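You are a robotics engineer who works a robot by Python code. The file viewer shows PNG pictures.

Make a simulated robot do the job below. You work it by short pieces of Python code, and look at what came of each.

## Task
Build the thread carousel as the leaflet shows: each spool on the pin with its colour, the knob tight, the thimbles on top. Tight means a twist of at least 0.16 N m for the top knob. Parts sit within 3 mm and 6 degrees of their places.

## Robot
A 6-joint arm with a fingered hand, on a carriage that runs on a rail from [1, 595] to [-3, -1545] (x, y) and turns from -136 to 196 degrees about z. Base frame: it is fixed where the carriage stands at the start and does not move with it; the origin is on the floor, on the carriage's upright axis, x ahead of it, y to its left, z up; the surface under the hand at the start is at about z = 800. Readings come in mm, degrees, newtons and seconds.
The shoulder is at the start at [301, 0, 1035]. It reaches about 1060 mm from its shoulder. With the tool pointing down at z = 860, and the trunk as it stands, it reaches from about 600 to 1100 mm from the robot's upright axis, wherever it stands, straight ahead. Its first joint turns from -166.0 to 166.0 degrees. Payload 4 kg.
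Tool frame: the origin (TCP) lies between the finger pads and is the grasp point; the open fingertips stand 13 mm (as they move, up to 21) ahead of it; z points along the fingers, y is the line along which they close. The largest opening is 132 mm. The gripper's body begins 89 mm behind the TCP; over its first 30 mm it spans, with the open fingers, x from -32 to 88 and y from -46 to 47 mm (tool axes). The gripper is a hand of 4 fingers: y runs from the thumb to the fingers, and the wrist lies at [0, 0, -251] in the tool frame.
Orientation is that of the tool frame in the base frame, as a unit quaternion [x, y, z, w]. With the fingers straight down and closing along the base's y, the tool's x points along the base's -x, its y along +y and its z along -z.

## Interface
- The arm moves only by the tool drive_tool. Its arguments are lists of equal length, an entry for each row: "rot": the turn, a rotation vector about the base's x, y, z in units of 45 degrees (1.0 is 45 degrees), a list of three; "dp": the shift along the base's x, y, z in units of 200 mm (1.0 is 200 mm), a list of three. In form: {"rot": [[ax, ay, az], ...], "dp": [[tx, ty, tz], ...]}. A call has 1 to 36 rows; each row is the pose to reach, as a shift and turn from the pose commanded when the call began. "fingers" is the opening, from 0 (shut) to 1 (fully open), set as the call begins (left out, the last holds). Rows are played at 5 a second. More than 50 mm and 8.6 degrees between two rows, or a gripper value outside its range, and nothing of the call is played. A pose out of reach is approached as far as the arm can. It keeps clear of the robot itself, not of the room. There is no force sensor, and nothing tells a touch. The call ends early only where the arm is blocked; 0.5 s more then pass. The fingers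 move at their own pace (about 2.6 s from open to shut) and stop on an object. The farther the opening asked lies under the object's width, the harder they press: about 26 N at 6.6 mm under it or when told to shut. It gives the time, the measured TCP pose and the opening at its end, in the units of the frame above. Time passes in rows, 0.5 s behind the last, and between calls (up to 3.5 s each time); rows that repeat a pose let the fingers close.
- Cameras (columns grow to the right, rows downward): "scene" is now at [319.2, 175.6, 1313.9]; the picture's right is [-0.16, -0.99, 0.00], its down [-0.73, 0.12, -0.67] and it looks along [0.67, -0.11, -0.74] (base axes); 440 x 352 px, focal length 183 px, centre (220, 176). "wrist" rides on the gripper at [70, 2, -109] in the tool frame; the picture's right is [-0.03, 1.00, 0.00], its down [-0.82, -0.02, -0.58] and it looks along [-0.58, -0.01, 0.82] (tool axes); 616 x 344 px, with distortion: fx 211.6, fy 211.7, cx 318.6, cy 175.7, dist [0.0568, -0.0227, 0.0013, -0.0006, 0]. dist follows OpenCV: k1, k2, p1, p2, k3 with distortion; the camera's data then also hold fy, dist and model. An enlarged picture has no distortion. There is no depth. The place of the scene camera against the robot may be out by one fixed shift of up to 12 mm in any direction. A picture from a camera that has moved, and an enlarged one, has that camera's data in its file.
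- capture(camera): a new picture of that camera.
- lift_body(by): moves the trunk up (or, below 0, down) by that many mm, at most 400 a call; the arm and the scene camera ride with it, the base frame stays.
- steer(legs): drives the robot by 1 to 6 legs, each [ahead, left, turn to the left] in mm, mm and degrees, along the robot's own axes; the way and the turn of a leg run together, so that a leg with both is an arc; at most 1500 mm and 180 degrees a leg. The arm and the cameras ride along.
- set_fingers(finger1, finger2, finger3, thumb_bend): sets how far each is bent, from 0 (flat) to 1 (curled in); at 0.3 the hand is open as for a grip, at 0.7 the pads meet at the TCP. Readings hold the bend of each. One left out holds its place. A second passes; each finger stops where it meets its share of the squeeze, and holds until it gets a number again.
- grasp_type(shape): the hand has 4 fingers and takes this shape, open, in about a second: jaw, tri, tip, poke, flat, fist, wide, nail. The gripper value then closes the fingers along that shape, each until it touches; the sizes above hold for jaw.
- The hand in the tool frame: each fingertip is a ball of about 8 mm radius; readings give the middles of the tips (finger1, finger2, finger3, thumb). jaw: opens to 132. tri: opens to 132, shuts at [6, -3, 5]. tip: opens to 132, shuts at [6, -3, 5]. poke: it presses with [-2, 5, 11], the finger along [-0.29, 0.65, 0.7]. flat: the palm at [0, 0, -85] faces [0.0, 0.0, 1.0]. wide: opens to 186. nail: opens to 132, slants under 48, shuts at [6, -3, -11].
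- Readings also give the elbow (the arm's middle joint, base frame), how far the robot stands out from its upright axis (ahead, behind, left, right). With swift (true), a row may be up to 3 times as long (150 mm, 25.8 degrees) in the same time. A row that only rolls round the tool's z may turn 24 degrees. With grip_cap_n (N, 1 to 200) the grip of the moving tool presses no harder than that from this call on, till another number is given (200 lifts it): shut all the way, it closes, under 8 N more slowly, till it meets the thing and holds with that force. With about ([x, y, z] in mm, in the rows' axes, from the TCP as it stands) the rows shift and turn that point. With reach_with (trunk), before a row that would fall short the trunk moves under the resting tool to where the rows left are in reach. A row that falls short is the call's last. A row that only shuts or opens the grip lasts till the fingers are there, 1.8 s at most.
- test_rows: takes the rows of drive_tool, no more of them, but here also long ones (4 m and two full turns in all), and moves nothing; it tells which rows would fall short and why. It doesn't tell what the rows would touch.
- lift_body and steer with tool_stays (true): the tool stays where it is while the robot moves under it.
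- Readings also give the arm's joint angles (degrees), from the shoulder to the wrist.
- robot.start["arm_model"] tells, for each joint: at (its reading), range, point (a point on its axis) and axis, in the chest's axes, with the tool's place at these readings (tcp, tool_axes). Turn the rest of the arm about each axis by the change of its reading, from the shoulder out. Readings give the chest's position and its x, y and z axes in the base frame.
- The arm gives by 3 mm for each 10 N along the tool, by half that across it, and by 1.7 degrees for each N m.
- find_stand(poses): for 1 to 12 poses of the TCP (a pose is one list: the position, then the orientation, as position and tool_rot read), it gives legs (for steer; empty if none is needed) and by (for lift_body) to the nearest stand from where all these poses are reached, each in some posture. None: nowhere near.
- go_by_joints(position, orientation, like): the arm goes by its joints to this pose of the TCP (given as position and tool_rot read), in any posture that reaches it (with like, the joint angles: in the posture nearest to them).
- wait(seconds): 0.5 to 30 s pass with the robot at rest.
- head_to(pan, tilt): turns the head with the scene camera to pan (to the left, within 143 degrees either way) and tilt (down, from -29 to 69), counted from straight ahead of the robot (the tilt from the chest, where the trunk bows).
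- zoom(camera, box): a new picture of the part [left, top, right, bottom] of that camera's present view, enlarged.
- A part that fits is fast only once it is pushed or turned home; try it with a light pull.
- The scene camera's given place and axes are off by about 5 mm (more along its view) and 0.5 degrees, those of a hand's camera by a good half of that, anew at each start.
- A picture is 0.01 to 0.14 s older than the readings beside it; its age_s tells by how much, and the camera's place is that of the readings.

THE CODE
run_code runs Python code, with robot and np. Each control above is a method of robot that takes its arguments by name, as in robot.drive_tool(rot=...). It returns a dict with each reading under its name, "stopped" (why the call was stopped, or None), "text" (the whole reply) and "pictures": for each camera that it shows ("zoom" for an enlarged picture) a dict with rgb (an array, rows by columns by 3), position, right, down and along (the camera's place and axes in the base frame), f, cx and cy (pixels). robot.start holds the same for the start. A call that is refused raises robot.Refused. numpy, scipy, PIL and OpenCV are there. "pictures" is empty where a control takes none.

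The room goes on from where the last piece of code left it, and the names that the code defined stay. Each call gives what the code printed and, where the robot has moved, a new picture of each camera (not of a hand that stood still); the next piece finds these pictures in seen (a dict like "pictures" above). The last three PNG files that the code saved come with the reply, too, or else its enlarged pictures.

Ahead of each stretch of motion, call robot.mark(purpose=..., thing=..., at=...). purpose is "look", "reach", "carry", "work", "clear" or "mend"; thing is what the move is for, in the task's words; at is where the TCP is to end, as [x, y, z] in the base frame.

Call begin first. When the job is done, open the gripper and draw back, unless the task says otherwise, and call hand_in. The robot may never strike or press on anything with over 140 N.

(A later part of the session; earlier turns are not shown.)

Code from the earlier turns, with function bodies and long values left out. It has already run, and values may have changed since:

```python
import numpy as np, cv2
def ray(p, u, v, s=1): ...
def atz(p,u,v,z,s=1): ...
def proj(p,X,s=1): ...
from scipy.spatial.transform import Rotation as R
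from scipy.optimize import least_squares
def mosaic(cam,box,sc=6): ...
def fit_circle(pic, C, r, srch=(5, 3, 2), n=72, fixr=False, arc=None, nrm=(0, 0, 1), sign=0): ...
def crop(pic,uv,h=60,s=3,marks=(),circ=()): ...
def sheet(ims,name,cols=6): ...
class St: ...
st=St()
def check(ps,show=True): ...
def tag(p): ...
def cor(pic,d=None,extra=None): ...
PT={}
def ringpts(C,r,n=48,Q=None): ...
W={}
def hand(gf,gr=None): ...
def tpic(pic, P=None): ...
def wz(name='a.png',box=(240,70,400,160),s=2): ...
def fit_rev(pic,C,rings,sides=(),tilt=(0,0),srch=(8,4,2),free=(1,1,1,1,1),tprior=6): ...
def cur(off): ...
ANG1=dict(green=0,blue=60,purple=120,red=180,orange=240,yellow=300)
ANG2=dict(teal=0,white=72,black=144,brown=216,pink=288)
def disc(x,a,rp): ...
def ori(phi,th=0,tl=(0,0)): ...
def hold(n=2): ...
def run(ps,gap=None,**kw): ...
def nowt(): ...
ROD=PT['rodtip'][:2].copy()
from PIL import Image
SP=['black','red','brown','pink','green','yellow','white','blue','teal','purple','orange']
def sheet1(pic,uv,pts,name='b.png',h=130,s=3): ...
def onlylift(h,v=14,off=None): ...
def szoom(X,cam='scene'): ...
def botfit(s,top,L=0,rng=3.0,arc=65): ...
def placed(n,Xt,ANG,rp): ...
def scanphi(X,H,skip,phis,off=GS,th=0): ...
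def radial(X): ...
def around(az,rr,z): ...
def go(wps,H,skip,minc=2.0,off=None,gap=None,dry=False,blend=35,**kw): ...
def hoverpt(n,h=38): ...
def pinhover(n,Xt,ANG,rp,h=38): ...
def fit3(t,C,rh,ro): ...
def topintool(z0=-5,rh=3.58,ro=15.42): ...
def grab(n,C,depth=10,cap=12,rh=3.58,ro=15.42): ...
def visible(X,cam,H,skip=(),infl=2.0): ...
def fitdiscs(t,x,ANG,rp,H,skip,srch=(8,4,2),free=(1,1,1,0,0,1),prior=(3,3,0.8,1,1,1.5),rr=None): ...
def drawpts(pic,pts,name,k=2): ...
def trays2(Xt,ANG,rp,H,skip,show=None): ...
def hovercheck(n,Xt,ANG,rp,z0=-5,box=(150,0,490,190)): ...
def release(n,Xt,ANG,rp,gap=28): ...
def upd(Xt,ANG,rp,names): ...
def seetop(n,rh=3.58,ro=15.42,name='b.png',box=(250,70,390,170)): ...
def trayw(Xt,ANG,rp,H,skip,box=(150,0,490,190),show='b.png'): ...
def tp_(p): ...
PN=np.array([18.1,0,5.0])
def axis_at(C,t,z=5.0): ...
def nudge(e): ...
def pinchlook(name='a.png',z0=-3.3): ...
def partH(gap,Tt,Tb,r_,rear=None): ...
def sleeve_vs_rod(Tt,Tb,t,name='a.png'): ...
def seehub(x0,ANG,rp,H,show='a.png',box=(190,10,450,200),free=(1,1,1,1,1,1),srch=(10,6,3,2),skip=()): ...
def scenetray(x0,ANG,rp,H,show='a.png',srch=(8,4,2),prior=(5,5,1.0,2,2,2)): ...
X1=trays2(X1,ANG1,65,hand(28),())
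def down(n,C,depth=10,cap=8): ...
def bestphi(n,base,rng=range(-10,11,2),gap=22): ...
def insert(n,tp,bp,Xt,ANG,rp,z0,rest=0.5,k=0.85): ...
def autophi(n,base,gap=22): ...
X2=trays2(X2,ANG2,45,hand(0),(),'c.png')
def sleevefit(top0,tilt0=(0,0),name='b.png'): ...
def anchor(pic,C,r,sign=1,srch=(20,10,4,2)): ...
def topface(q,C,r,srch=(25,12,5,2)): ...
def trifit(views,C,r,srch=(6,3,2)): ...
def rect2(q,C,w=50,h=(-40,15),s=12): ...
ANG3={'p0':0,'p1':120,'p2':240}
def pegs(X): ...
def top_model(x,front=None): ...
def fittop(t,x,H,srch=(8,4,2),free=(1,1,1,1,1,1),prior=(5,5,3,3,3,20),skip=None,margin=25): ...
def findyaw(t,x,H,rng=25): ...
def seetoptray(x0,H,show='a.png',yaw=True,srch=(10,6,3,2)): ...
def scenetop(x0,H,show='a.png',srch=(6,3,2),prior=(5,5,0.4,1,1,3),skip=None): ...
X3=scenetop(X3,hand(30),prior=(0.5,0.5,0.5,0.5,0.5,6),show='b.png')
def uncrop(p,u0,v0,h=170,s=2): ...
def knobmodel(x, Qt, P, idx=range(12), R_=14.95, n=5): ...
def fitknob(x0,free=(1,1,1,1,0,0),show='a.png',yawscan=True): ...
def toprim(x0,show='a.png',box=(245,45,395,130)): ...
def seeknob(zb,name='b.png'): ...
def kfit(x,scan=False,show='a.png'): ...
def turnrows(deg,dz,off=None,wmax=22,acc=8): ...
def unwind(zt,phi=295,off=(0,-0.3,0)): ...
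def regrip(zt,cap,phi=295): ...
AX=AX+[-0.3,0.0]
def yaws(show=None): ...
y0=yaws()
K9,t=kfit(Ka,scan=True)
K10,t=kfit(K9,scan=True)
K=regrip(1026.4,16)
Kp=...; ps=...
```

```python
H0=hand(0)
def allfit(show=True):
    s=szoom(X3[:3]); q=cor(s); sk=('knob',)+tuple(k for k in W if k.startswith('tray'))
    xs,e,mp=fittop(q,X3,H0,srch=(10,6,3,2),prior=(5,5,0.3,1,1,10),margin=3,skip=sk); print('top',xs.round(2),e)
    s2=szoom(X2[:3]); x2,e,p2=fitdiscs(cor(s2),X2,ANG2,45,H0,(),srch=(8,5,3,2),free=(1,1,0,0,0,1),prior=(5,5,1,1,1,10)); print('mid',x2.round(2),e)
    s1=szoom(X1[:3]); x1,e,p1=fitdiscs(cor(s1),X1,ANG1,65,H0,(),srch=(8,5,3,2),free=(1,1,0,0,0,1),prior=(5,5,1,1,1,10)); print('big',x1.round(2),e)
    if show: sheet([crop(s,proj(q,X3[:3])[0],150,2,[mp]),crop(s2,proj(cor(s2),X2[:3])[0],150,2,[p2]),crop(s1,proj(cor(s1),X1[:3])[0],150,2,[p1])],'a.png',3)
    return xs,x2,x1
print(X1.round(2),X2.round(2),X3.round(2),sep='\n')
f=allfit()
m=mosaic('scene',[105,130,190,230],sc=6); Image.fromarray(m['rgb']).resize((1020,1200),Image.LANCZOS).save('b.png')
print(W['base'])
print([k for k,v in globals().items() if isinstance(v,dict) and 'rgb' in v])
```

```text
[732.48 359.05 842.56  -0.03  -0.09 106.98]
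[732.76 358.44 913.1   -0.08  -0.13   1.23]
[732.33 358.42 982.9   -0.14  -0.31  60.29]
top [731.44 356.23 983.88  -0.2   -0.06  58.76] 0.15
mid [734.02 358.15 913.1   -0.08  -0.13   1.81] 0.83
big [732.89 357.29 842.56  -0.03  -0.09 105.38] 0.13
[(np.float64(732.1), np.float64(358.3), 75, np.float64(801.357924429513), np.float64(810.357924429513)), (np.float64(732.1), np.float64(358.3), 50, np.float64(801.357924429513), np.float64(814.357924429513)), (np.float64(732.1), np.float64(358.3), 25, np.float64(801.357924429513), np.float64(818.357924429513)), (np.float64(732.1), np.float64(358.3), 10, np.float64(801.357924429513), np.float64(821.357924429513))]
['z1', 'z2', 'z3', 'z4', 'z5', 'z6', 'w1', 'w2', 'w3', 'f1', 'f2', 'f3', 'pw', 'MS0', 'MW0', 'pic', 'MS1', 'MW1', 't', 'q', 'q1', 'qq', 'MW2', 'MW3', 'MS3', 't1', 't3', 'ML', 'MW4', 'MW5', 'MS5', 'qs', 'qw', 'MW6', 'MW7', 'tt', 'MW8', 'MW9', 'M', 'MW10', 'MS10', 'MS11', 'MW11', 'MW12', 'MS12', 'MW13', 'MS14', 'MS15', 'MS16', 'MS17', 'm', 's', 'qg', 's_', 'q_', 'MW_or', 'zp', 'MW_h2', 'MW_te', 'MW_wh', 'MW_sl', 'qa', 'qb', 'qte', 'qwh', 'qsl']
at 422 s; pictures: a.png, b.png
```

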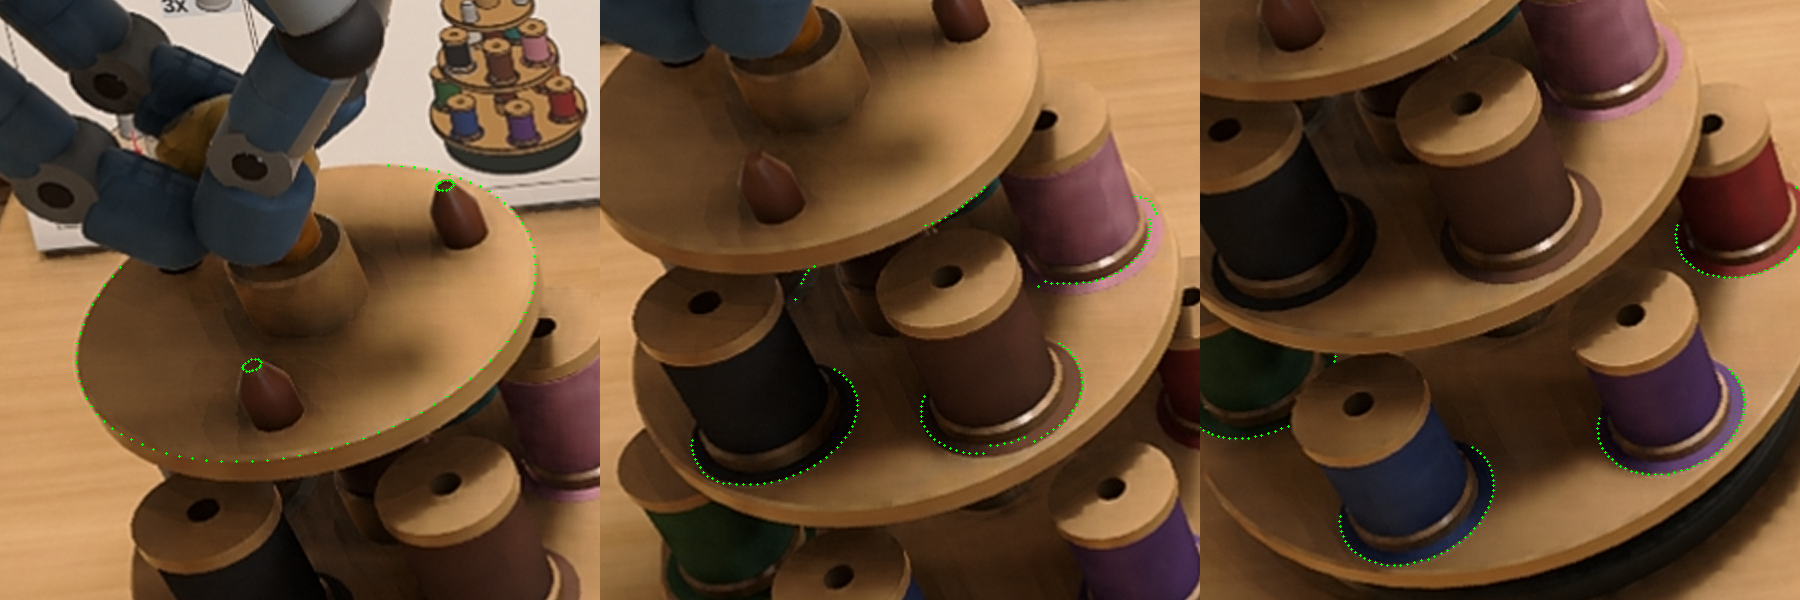

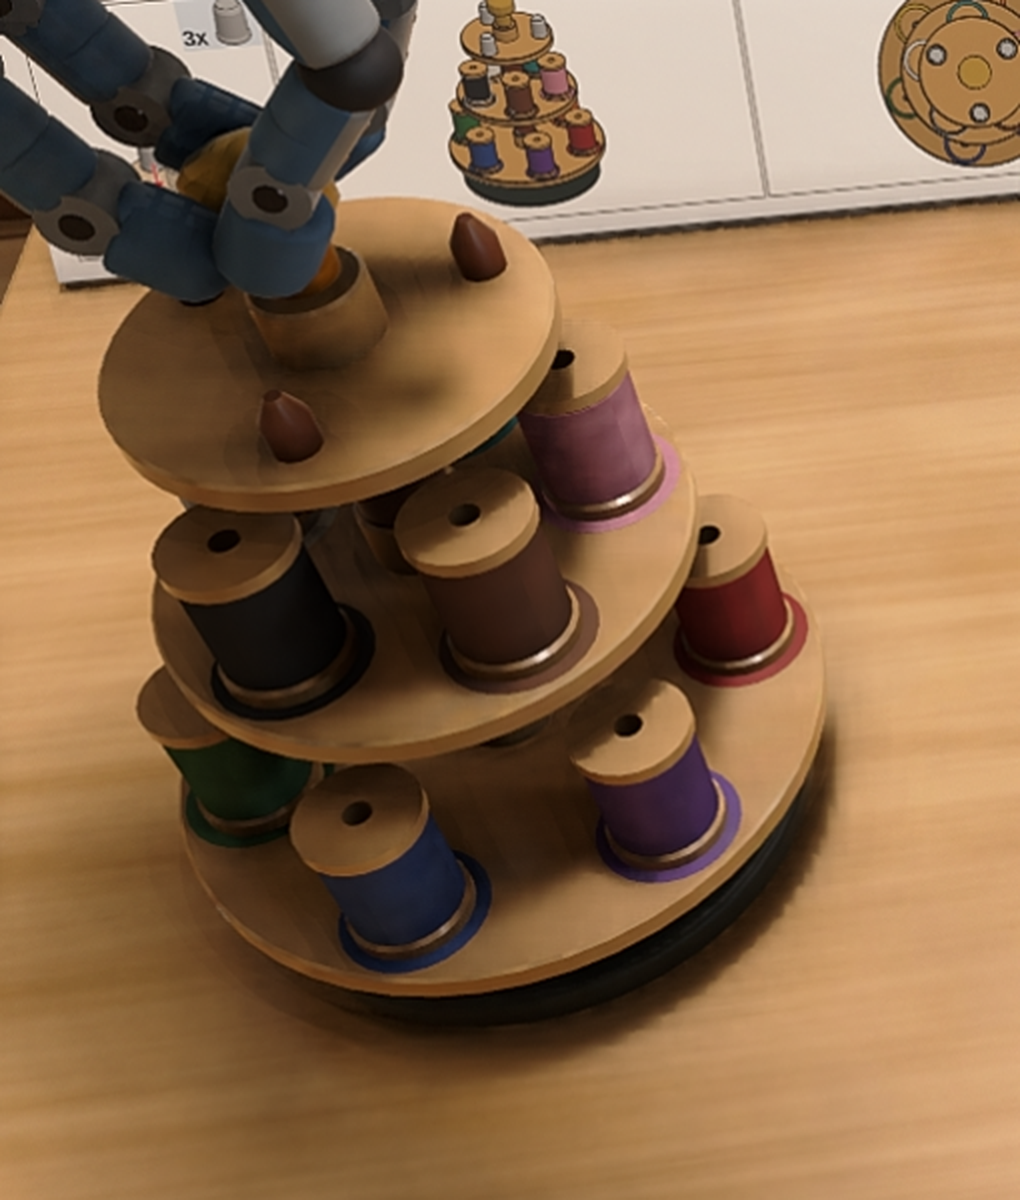

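```python
ML_load=tag(mosaic('wrist',[0,0,616,344],sc=4)); rl=dict(st.r)
SL_load=tag(mosaic('scene',[85,60,190,230],sc=6))
Image.fromarray(ML_load['rgb']).resize((1848,1032),Image.LANCZOS).save('a.png')
print(rl['text'][:900])
```

```text
time_s: 422.3
position: [732.4, 358.8, 1026.8]
tool_rot: [0.042, 0.999, 0.003, 0.002]
finger_gap: 2.6
shape: jaw
bend: [0.72, 0.72, 0.71, 0.69]
fingertips: [[17.5, 3.1, 3.5], [-18.1, 5.5, 4.2], [-17.5, -6.0, 3.4], [20.1, -7.5, 3.8]]
joint angles: [-39.7, 23.5, 0.0, 92.7, 0.1, 63.5, -45.5]
elbow: [459.7, 131.3, 1408.3]
joints allow a turn about the tool's z of: [210.0, -120.0]
trunk travel left (down, up): [-350.0, 278.0]
robot x, y, heading: [-3.7, -0.3, 0.1]
stands out: [792.0, 300.0, 825.0, 1775.0]
chest position: [300.5, -1.4, 1034.0]
chest axes: [[1.0, -0.0003, -0.0001], [0.0003, 1.0, 0.0], [0.0001, 0.0, 1.0]]
head pan, tilt: [-9.2, 47.6]
at 422 s; pictures: a.png
```

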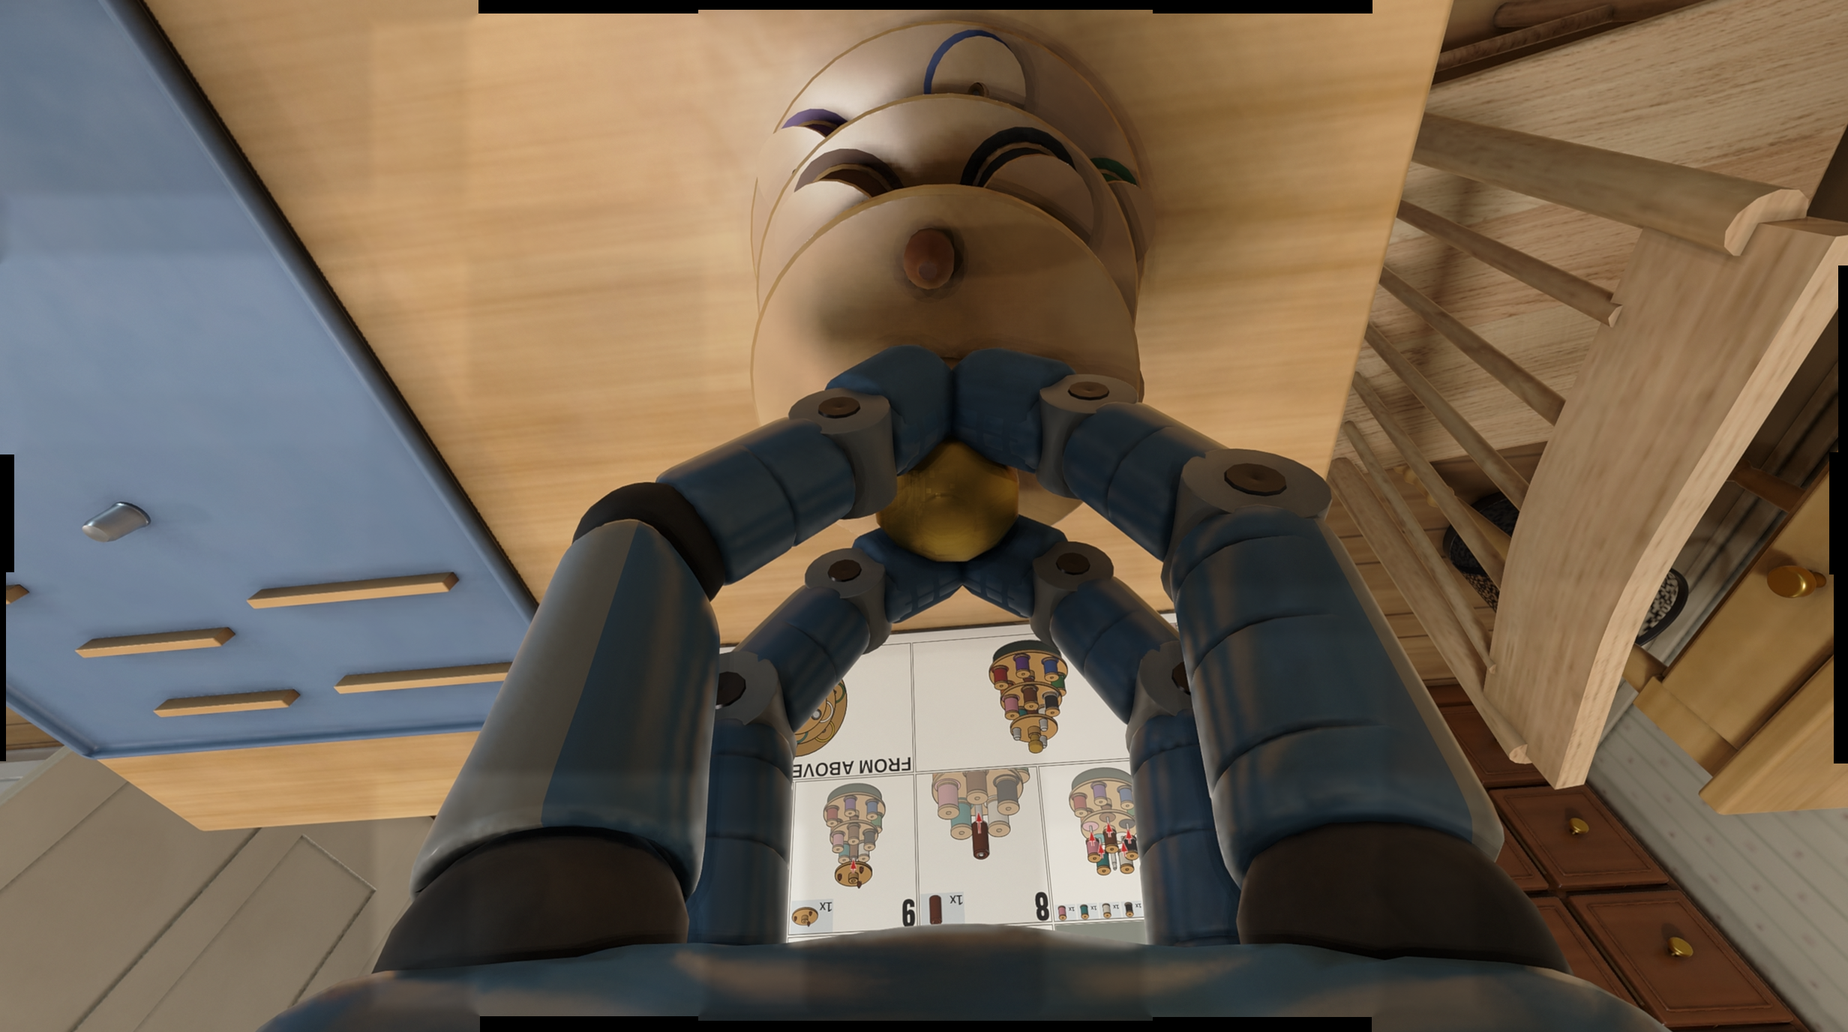

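```python
robot.mark(purpose='clear',thing='knob',at=st.P.round(1).tolist())
r=run(hold(3),gap=33)
ML_free=tag(mosaic('wrist',[0,0,616,344],sc=4)); rf=dict(st.r)
def relpose(A,B,regions):
    ga=cv2.cvtColor(A['rgb'],cv2.COLOR_RGB2GRAY).astype(np.float32); gb=cv2.cvtColor(B['rgb'],cv2.COLOR_RGB2GRAY).astype(np.float32)
    def nrm(g):
        g=np.log(cv2.GaussianBlur(g,(0,0),1.2)+10); return np.clip(128+350*(g-cv2.GaussianBlur(g,(0,0),12)),0,255).astype(np.uint8)
    ga,gb=nrm(ga),nrm(gb); qa=cor(A); X=[];U=[];Ua=[]
    for (l,t_,r_,b),dep in regions:
        m=np.zeros_like(ga); m[int(t_*4/3):int(b*4/3),int(l*4/3):int(r_*4/3)]=255
        p=cv2.goodFeaturesToTrack(ga,40,0.08,18,mask=m,blockSize=9)
        p2,ok,_=cv2.calcOpticalFlowPyrLK(ga,gb,p,None,winSize=(41,41),maxLevel=2); p3,ok2,_=cv2.calcOpticalFlowPyrLK(gb,ga,p2,None,winSize=(41,41),maxLevel=2)
        g=(ok[:,0]>0)&(ok2[:,0]>0)&(np.linalg.norm(p3-p,axis=2)[:,0]<0.2)
        for a,c in zip(p[g,0],p2[g,0]):
            o,d=ray(qa,*a); X.append(dep(o,d)); U.append(c); Ua.append(a)
        print((l,t_),g.sum(),np.median(p2[g,0]-p[g,0],0).round(2))
    X=np.array(X);U=np.array(U); tcp=A['tool'][0]
    def res(y):
        Q=R.from_rotvec(np.radians(y[3:])); q=dict(qa); q['position']=tcp+y[:3]+Q.apply(qa['position']-tcp)
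        for k in('right','down','along'): q[k]=Q.apply(qa[k])
        return (proj(q,X)-U).ravel()
    so=least_squares(res,np.zeros(6),loss='cauchy',f_scale=0.3); print('tool moved by',so.x[:3].round(2),'turned by',so.x[3:].round(3),'med res',np.median(np.abs(so.fun)).round(2)); return so.x
pz=lambda z:(lambda o,d:o+d*(z-o[2])/d[2]); px=lambda x:(lambda o,d:o+d*(x-o[0])/d[0]); far=lambda L:(lambda o,d:o+d*L)
REG=[((60,480,470,730),pz(818)),((70,730,260,835),pz(803)),((830,640,1100,910),px(1020)),((1480,780,1720,960),far(1900)),((1730,540,1830,620),far(1000)),((1700,170,1830,280),pz(925)),((1480,700,1620,800),pz(925)),((1430,40,1780,130),pz(450))]
dy=relpose(ML_load,ML_free,REG)
print('twist about %.2f Nm'%(-dy[5]/1.7))
K,t=fitknob([0,-2,-2,-15,0,0],free=(1,1,1,1,0,0),show='b.png')
```

```text
t 423.6 P [ 732.1  359.9 1026.1] errP [1.1  0.54 0.13] errR [ 0.23 -0.01 -0.04] gap 34.6 stop None q [-39.8, 23.5, 0.0, 92.8, 0.2, 63.6, -45.2] chest [300.3, -1.2, 1034.0]
   tips [[17.9, 25.0, 5.0], [-17.8, 25.2, 4.9], [-17.3, -24.6, 5.5], [17.3, -25.0, 4.7]] bend [0.6, 0.6, 0.6, 0.6]
(60, 480) 12 [12.14  8.25]
(70, 730) 3 [14.36  6.59]
(830, 640) 37 [5.25 1.72]
(1480, 780) 7 [10.85 -2.55]
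(1730, 540) 2 [ 4.22 -2.55]
(1700, 170) 4 [ 1.77 -3.56]
(1480, 700) 4 [ 6.75 -2.26]
(1430, 40) 8 [-1.94 -3.35]
tool moved by [-1.54  0.39  0.32] turned by [ 0.001  0.05  -0.503] med res 0.13
twist about 0.30 Nm
knob in tool [ -1.82  -2.96  -2.98 -16.19   0.     0.  ] 0.33 0.23
at 424 s; pictures: scene, wrist, b.png
```

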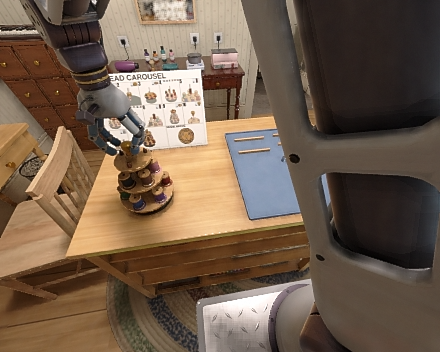

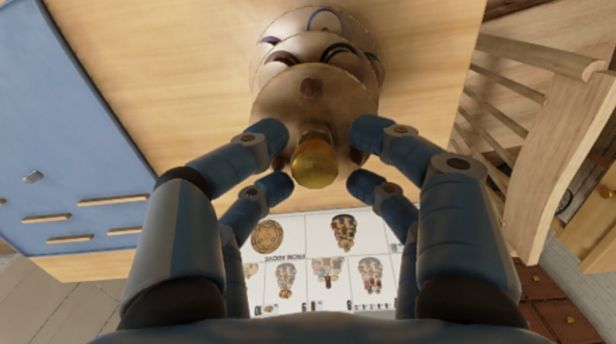

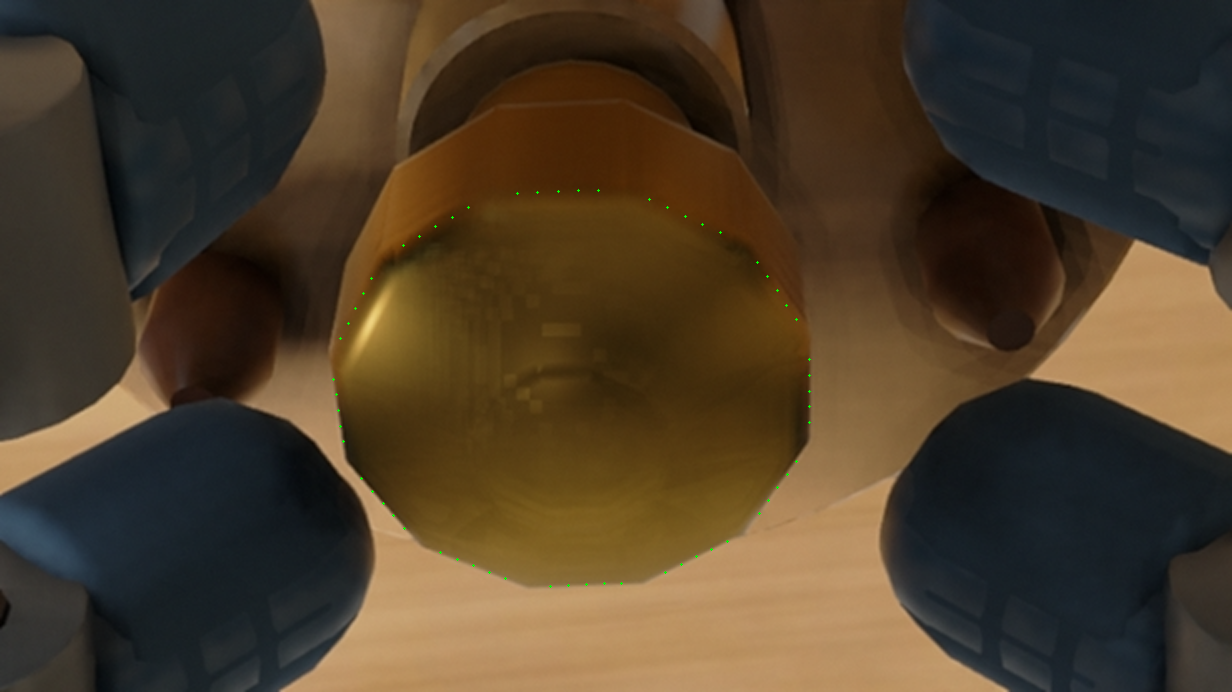

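```python
H0=hand(33)
s=szoom(X3[:3]); q=cor(s); sk=('knob',)+tuple(k for k in W if k.startswith('tray'))
x3n,e,mp=fittop(q,X3+[0.2,-1.8,0,0,0,-1.5],H0,srch=(6,3,2),prior=(5,5,0.05,0.3,0.3,10),margin=3,skip=sk); print('top',x3n.round(2),e)
x2n=trays2(X2+[0.3,-1.8,0,0,0,-1.4],ANG2,45,H0,()); x1n=trays2(X1+[0.3,-1.8,0,0,0,-1.5],ANG1,65,H0,())
qf=cor(ML_free)
for p in [(250,602),(457,582),(78,652),(233,635),(155,712),(298,697),(337,688),(5,595),(28,593)]: print(p,atz(cor(ML_load),p[0]*4/3,p[1]*4/3,816).round(0))
ims=[]
for n in('th0','th1','th2'):
    s_=szoom(PT[n]); ims.append(crop(s_,proj(cor(s_),PT[n]-[0,0,8])[0],60,4,[proj(cor(s_),ringpts(PT[n],6.17,16))]))
ims.append(crop(s,proj(q,X3[:3])[0],120,2,[mp]))
sheet(ims,'a.png',4)
print(W['th0'],W['knob'],W['tray3'],W['rod'])
```

```text
top [732.77 356.65 982.9   -0.88  -0.03  58.66] 0.28
tray(scene) [733.34 356.64 913.1   -0.08  -0.13  -0.38] 0.16 148
tray(scene) [733.   357.   842.56  -0.03  -0.09 105.23] 0.11 157
(250, 602) [ 898. -135.  816.]
(457, 582) [897.  12. 816.]
(78, 652) [ 928. -292.  816.]
(233, 635) [ 925. -170.  816.]
(155, 712) [ 994. -293.  816.]
(298, 697) [ 991. -172.  816.]
(337, 688) [ 985. -136.  816.]
(5, 595) [ 873. -291.  816.]
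(28, 593) [ 874. -274.  816.]
[(np.float64(629.8620356312159), np.float64(-196.81285770799323), 9.1, 807.7, 810), (np.float64(629.8620356312159), np.float64(-196.81285770799323), 8.2, 807.7, 828)] [(np.float64(605.4890973279739), np.float64(-272.1931493490108), 15.1, 823, 838), (np.float64(605.4890973279739), np.float64(-272.1931493490108), 8.8, 807.7, 841.5)] [(np.float64(732.4), np.float64(358.8), 49.7, 976.8, 982.8), (np.float64(732.4), np.float64(358.8), 12.3, 982, 998.8)] [(np.float64(732.2778156186818), np.float64(359.1366755952386), 4.9, 800, 998), (np.float64(732.2778156186818), np.float64(359.1366755952386), 3.9, 998, 1012.7)]
at 424 s; pictures: a.png
```

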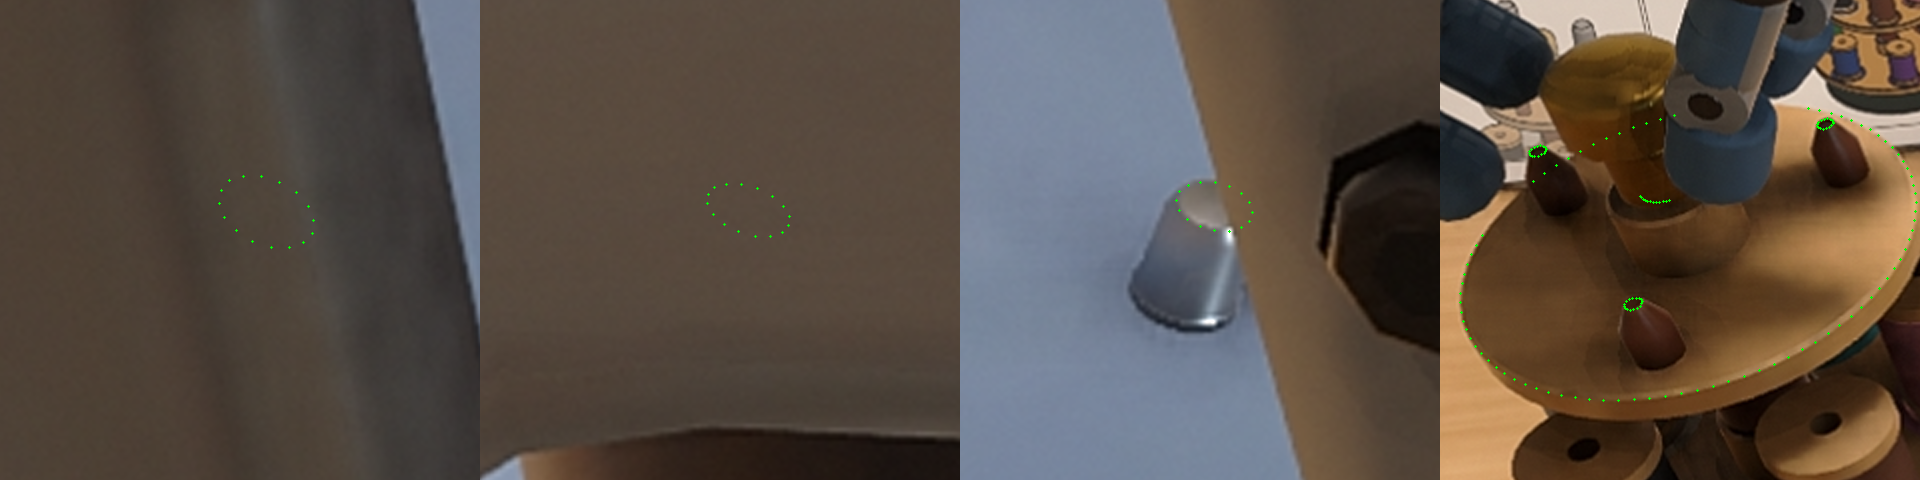

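```python
dS=np.array([0.5,-1.85,0]); ROD0=np.array(ROD); ROD=np.array([ROD0[0]+dS[0],ROD0[1]+dS[1]])
Rz=R.from_rotvec([0,0,np.radians(-1.6)])
for k in list(W):
    if k in SP or k.startswith(('pin_','rod','sleeve','tray','base')):
        W[k]=[tuple(np.r_[(Rz.apply([c[0]-ROD0[0],c[1]-ROD0[1],0])[:2]+ROD),c[2:]]) for c in W[k]]
X1=np.r_[X1[:3]+dS,X1[3:5],105.25]; X2=np.r_[X2[:3]+dS,X2[3:5],-0.38]; X3=np.r_[X3[:3]+dS,X3[3:5],58.7]; pegs(X3)
W['knob']=[(ROD[0],ROD[1],8.8,999,1018),(ROD[0],ROD[1],15.1,1016,1029),(ROD[0],ROD[1],11,1016,1033.5)]
W['sticks']=[(x_,y_,7,807,821) for x_,y0_,y1_ in[(898,-135,12),(927,-292,-170),(993,-293,-172),(985,-136,15),(874,-380,-274)] for y_ in np.arange(y0_,y1_+1,6)]
def thover(n,h=34): return PT[n]+[0,0,h]-1.3*radial(PT[n])
c0=cur(PN); kc=st.Q.apply([-1.5,-2.4,0]); hv=thover('th2')
print(scanphi(PT['th2']-[0,0,7],hand(27),('th2','table'),range(40,200,20),off=PN))
wps=[(c0+kc+[0,0,9],175,0,9),(c0+kc+[0,0,48],175,0,22),(np.array([765,170,1050]),152,0,45),(hv+[-6,25,55],104,0,40),(hv+[0,0,22],100,0,18),(hv,100,0,10)]
ps=go(wps,hand(33),skip=('table',),off=PN,dry=True,blend=60,acc=9,minc=1)
for p in ps: print((p[0]+p[1].apply(PN)).round(0),round(p[2],1))
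```

```text
[(40, 56.1, 'f1', 'sticks'), (60, 46.7, 'f1', 'sticks'), (80, 36.3, 'f1', 'sticks'), (100, 29.1, 'f1', 'sticks'), (120, 28.0, 'f1', 'sticks'), (140, 20.6, 'f2', 'sticks'), (160, 14.7, 'f2', 'sticks'), (180, 17.9, 'f2', 'sticks')]
22 rows; end q [ 19.  34. 102.   0.  44. -29.] margins [124.  84.  41. 164.  45. 127.] max step 4.5
[(4.6, 'f3', 'knob', 0), (6.2, 'f2', 'knob', 2), (6.5, 'th', 'knob', 0), (7.2, 'f1', 'knob', 2), (17.3, 'f2', 'peg_p0', 0)]
[ 714.  359. 1028.] 175.0
[ 714.  358. 1043.] 175.0
[ 715.  354. 1064.] 174.5
[ 723.  326. 1066.] 171.0
[ 733.  290. 1062.] 166.6
[ 743.  251. 1058.] 161.9
[ 753.  213. 1054.] 157.2
[ 763.  175. 1047.] 152.2
[ 771.  138. 1036.] 147.0
[ 777.  104. 1021.] 141.7
[ 783.   70. 1007.] 136.4
[790.  36. 992.] 131.1
[796.   1. 977.] 125.8
[802. -33. 963.] 120.5
[808. -67. 948.] 115.2
[ 815. -101.  933.] 109.9
[ 820. -129.  920.] 105.5
[ 823. -147.  906.] 102.7
[ 826. -157.  892.] 101.0
[ 827. -163.  879.] 100.1
[ 827. -164.  869.] 100.0
[ 827. -164.  862.] 100.0
at 424 s; pictures: none, as the robot has not moved
```

```python
robot.mark(purpose='reach',thing='thimble',at=(PT['th2']-[0,0,7]-ori(100).apply(PN)).round(1).tolist())
r=run(ps); assert not r['stopped']
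def wbox(X,w=104,h=58):
    uv=proj(nowt(),X)[0]; l=int(np.clip(uv[0]-w/2,0,616-w)); t_=int(np.clip(uv[1]-h/2,0,344-h)); return (l,t_,l+w,t_+h)
zp=wz(None,wbox(PT['th2']-[0,0,8])); t=tpic(zp); d=t['position']-cor(zp)['position']
C,rr,e,p=fit_circle(t,PT['th2']+d,6.17,srch=(16,8,3,2)); print(C.round(2),rr,e,d)
sheet1(zp,proj(t,C-[0,0,8])[0],p,'a.png',h=130,s=4)
```

```text
t 428.4 P [ 829.6 -182.7  867.8] errP [-1.   -1.29  0.92] errR [ 0.1  -0.24 -0.18] gap 34.2 stop None q [19.0, 34.2, 0.0, 102.2, 0.3, 43.5, -29.1] chest [300.4, -1.2, 1034.0]
   tips [[18.5, 23.5, 5.1], [-17.8, 25.2, 4.9], [-17.3, -24.6, 5.5], [17.3, -25.0, 4.7]] bend [0.6, 0.6, 0.6, 0.6]
[ 827.54 -164.04  827.94] 6.1680838989903215 0.13881868277668558 [-0.6831149  -0.46580464  0.05375959]
at 428 s; pictures: scene, wrist, a.png
```

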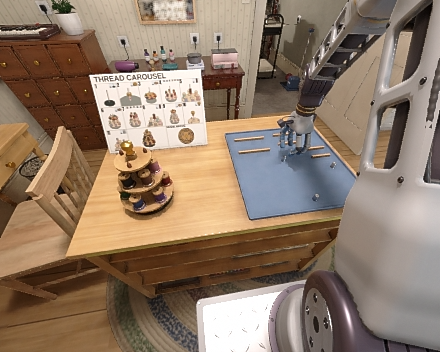

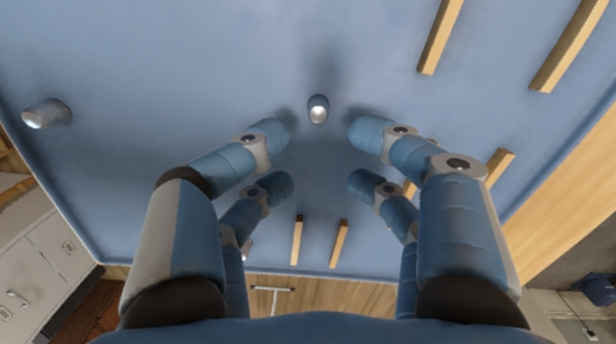

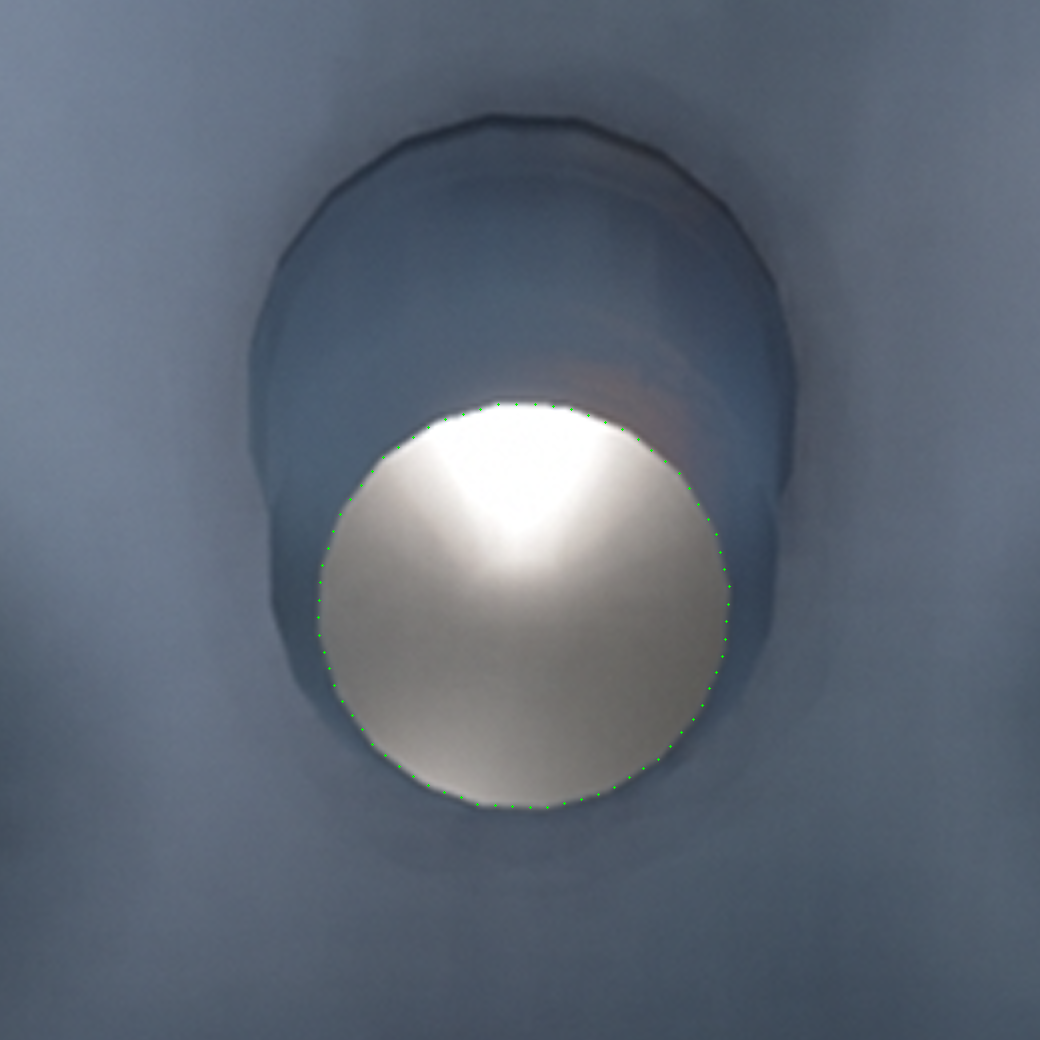

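```python
def seeth(C0,name='a.png',srch=(16,8,3,2),fixz=True,sign=1):
    zp=wz(None,wbox(np.array(C0)-[0,0,8])); t=tpic(zp)
    C,rr,e,p=fit_circle(t,C0,6.17,srch=srch,sign=sign)
    Cs=t['position']+(C-t['position'])*6.17/rr
    print('top',C.round(2),'r',round(rr,3),round(e,2),'by size',Cs.round(2),'in tool',t['Qt'].inv().apply(C-st.P).round(2))
    if name: sheet1(zp,proj(t,C-[0,0,8])[0],p,name,h=170,s=2.5)
    return C,Cs,t
r=go([(C-[0,0,7.5],100,0,14)],hand(27),skip=('th2','table'),off=PN,gap=27,acc=8)
C2,Cs,t=seeth(C); a=axis_at(C2,t); print('axis at tips',a.round(2))
```

```text
5 rows; end q [ 19.  38. 103.   0.  39. -29.] margins [145.  80.  44. 164.  72. 143.] max step 1.3
[(29.7, 'f1', 'sticks', 14), (44.5, 'f2', 'sticks', 14), (81.0, 'f3', 'sticks', 12), (81.6, 'th', 'sticks', 13), (94.1, 'body', 'sticks', 14)]
t 429.8 P [ 830.9 -183.6  826.6] errP [ 0.21 -1.73  1.16] errR [ 0.1  -0.24 -0.18] gap 26.9 stop None q [19.1, 38.0, 0.0, 103.0, 0.3, 38.9, -29.2] chest [300.3, -1.2, 1034.0]
   tips [[18.3, 21.9, 4.6], [-18.3, 21.2, 4.8], [-18.8, -21.3, 5.1], [17.6, -20.8, 5.2]] bend [0.62, 0.62, 0.62, 0.62]
top [ 828.59 -164.82  827.94] r 5.87 0.43 by size [ 829.06 -167.46  822.45] in tool [17.16  0.85 -2.47]
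axis at tips [17.15  0.81  5.  ]
at 430 s; pictures: scene, wrist, a.png
```

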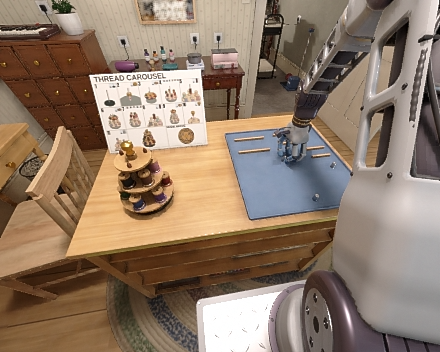

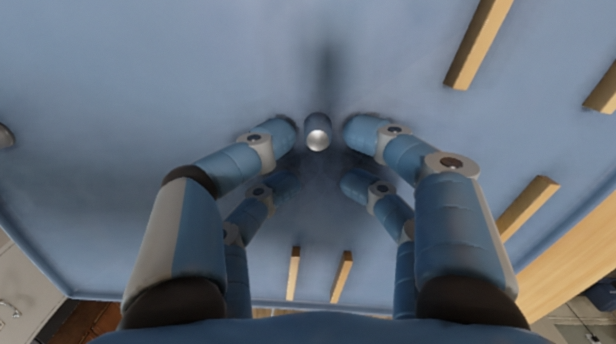

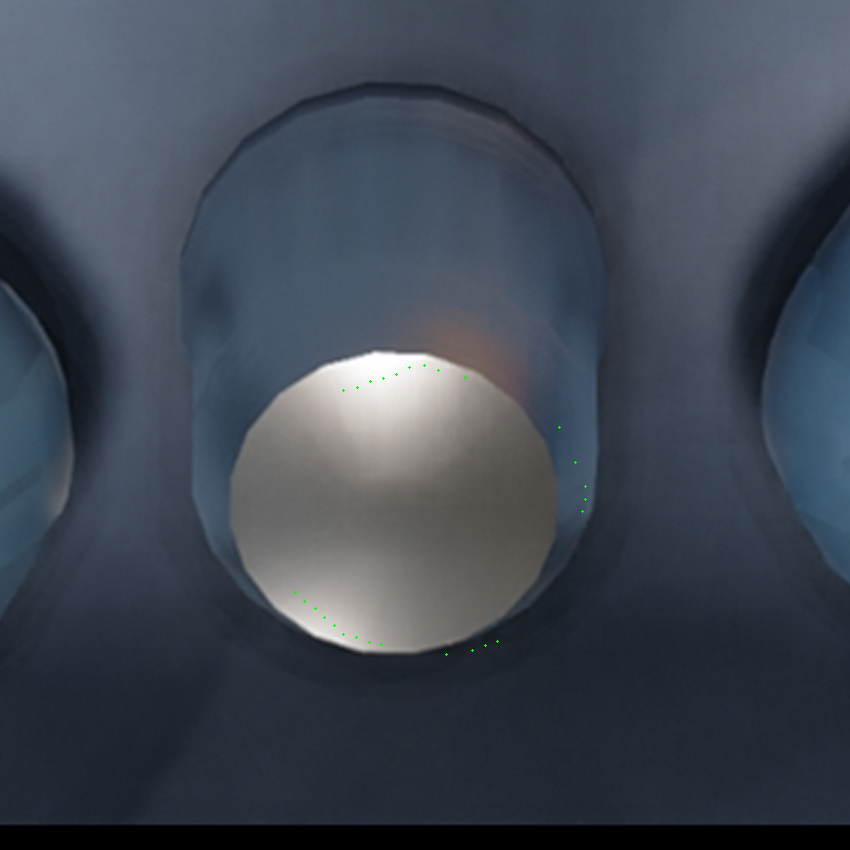

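```python
C2,Cs,t=seeth(C,sign=0); a=axis_at(C2,t); print('axis at tips',a.round(2), axis_at(Cs,t).round(2))
```

```text
top [ 827.18 -164.64  827.94] r 6.163 0.21 by size [ 827.18 -164.7   827.82] in tool [17.58 -0.51 -2.47]
axis at tips [17.57 -0.55  5.  ] [17.51 -0.55  5.  ]
at 430 s; pictures: a.png
```

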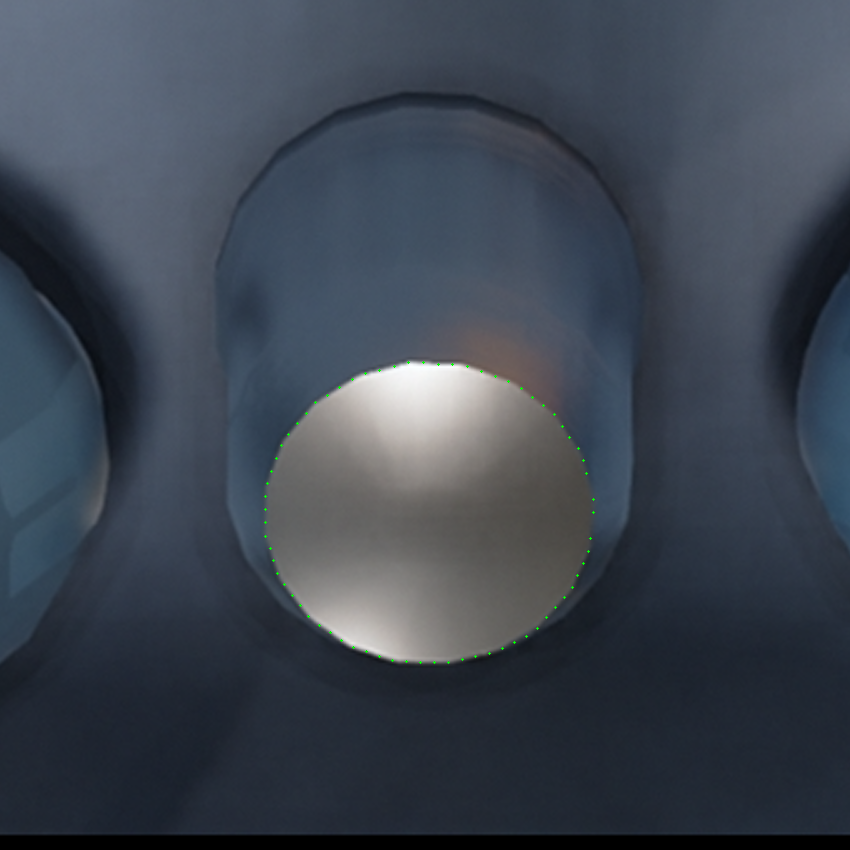

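```python
p=nudge(a[:2]-[18.15,-0.1]); r=run(p*7,gap=7.5,grip_cap_n=5)
def thfit(top0,tilt0=(0,0),name='a.png'):
    top=st.P+st.Q.apply(top0); C,Cs,t=seeth(top,name=None,sign=0,srch=(20,10,4,2))
    top=(C+Cs)/2 if abs(Cs[2]-C[2])<2 else C
    C_,tl_,e,p,mp=fit_rev(t,top,[(9.1,-19.2,-55,55,0)],tilt=tilt0,free=(0,0,0,1,1),srch=(14,6,3),tprior=30)
    bot=top+R.from_rotvec(np.radians([*tl_,0])).apply([0,0,-20.1])
    if name: sheet1(t,proj(t,(top+bot)/2)[0],np.vstack([mp,proj(t,ringpts(top,6.17))]),name,h=170,s=2.5)
    Tt=t['Qt'].inv().apply(top-st.P); Tb=t['Qt'].inv().apply(bot-st.P)
    print('top',Tt.round(2),'bottom',Tb.round(2),'tilt',tl_.round(2),e); return Tt,Tb,tl_,t
Tt,Tb,tl,t=thfit([18.1,0,-2.5])
```

```text
t 431.9 P [ 830.8 -183.3  826.2] errP [ 0.46 -0.78  0.76] errR [ 0.19 -0.31 -0.18] gap 11.8 stop None q [19.2, 38.0, 0.0, 103.0, 0.3, 38.8, -29.3] chest [300.3, -1.2, 1034.0]
   tips [[17.5, 14.0, 4.7], [-18.0, 6.2, 2.6], [-17.7, -8.1, 3.2], [17.8, -16.0, 5.4]] bend [0.67, 0.71, 0.71, 0.65]
top [ 826.87 -164.39  827.94] r 6.206 0.33 by size [ 826.82 -164.1   828.56] in tool [18.46 -0.33 -2.44]
top [18.61 -0.32 -2.76] bottom [18.81  0.31 17.33] tilt [ 1.08 -1.84] 0.46
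at 432 s; pictures: scene, wrist, a.png
```

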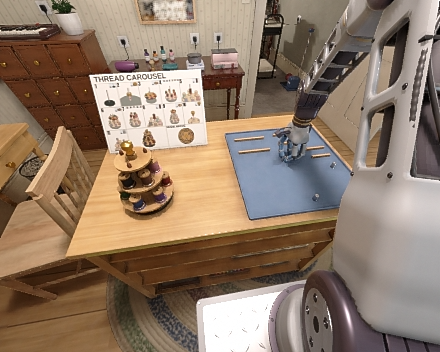

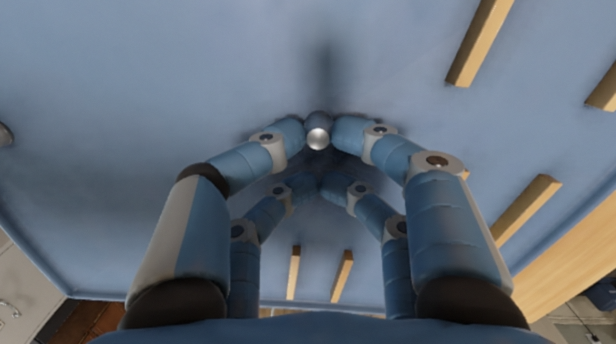

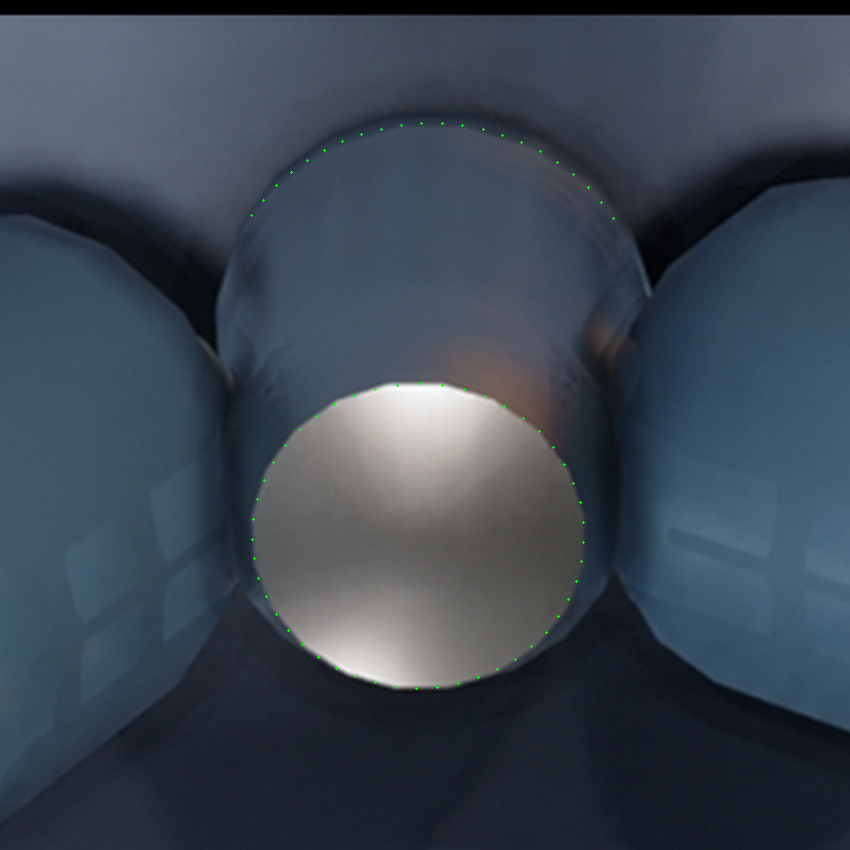

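```python
def pegtip(n): return disc(X3,ANG3[n],36.9)+[0,0,14.8]
def thH(Tt,Tb):
    H=hand(13,0); H['part']=np.array([np.r_[Tt+(Tb-Tt)*u,rr] for u,rr in((0.35,7.6),(0.58,8.6))]); return H
robot.mark(purpose='carry',thing='thimble',at=(pegtip('p2')-[0,0,14.8]-ori(125).apply(Tb)).round(1).tolist())
r=run(onlylift(28))
Tt2,Tb2,tl,t=thfit(Tt,tl)
assert np.linalg.norm(Tt2-Tt)<1.5 and np.linalg.norm(Tb2-Tb)<2
Tt,Tb=Tt2,Tb2; Ht=thH(Tt,Tb); hv=pegtip('p2')+[0,0,26]-1.0*radial(pegtip('p2')); c0=cur(Tb)
print(scanphi(pegtip('p2')-[0,0,14.8],Ht,('th2','table','peg_p2','tray3'),range(80,180,15),off=Tb))
wps=[(c0+[-4,20,70],101,0,30),(np.array([775,150,1030]),116,0,45),(hv+[3,-35,24],124,0,22),(hv+[0,0,12],125,0,10),(hv,125,0,7)]
ps=go(wps,Ht,skip=('th2','table'),off=Tb,dry=True,blend=70,acc=8)
for p in ps: print((p[0]+p[1].apply(Tb)).round(0),round(p[2],1))
```

```text
t 433.0 P [ 830.6 -182.   854.5] errP [0.26 0.52 1.06] errR [ 0.19 -0.31 -0.18] gap 11.8 stop None q [19.0, 35.4, 0.0, 102.5, 0.3, 42.0, -29.1] chest [300.3, -1.2, 1034.0]
   tips [[17.5, 14.0, 4.7], [-18.0, 6.2, 2.6], [-17.7, -8.1, 3.2], [17.8, -16.0, 5.4]] bend [0.67, 0.71, 0.71, 0.65]
top [ 826.84 -164.23  856.19] r 6.182 0.28 by size [ 826.82 -164.13  856.4 ] in tool [18.62 -0.34 -2.74]
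top [18.67 -0.34 -2.84] bottom [19.47  0.43 17.23] tilt [ 2.71 -1.96] 0.32
[(80, 7.4, 'th', 'knob'), (95, 14.7, 'th', 'knob'), (110, 20.6, 'th', 'knob'), (125, 20.8, 'f1', 'knob'), (140, 15.1, 'f1', 'knob'), (155, 8.0, 'f1', 'knob'), (170, -0.1, 'f1', 'knob')]
23 rows; end q [-34.  22.  93.   0.  65.  -1.] margins [130.  83.  40. 164.  48. 143.] max step 4.4
[(14.6, 'part', 'knob', 68), (16.9, 'f1', 'knob', 68), (20.9, 'th', 'knob', 68), (25.8, 'part', 'peg_p2', 68), (30.8, 'part', 'rod', 68)]
[ 827. -161.  843.] 100.1
[ 826. -157.  858.] 100.3
[ 825. -151.  880.] 100.6
[ 822. -134.  906.] 101.5
[ 816. -101.  924.] 103.2
[810. -64. 940.] 105.1
[804. -26. 956.] 107.0
[798.  11. 972.] 108.9
[792.  49. 987.] 110.8
[ 785.   87. 1003.] 112.8
[ 779.  124. 1018.] 114.7
[ 774.  157. 1027.] 116.5
[ 769.  185. 1034.] 118.0
[ 766.  208. 1038.] 119.4
[ 762.  230. 1040.] 120.6
[ 759.  251. 1043.] 121.8
[ 755.  272. 1046.] 123.0
[ 753.  290. 1046.] 123.9
[ 752.  302. 1043.] 124.4
[ 751.  312. 1040.] 124.7
[ 750.  321. 1037.] 124.9
[ 750.  324. 1030.] 125.0
[ 750.  324. 1024.] 125.0
at 433 s; pictures: scene, wrist, a.png
```

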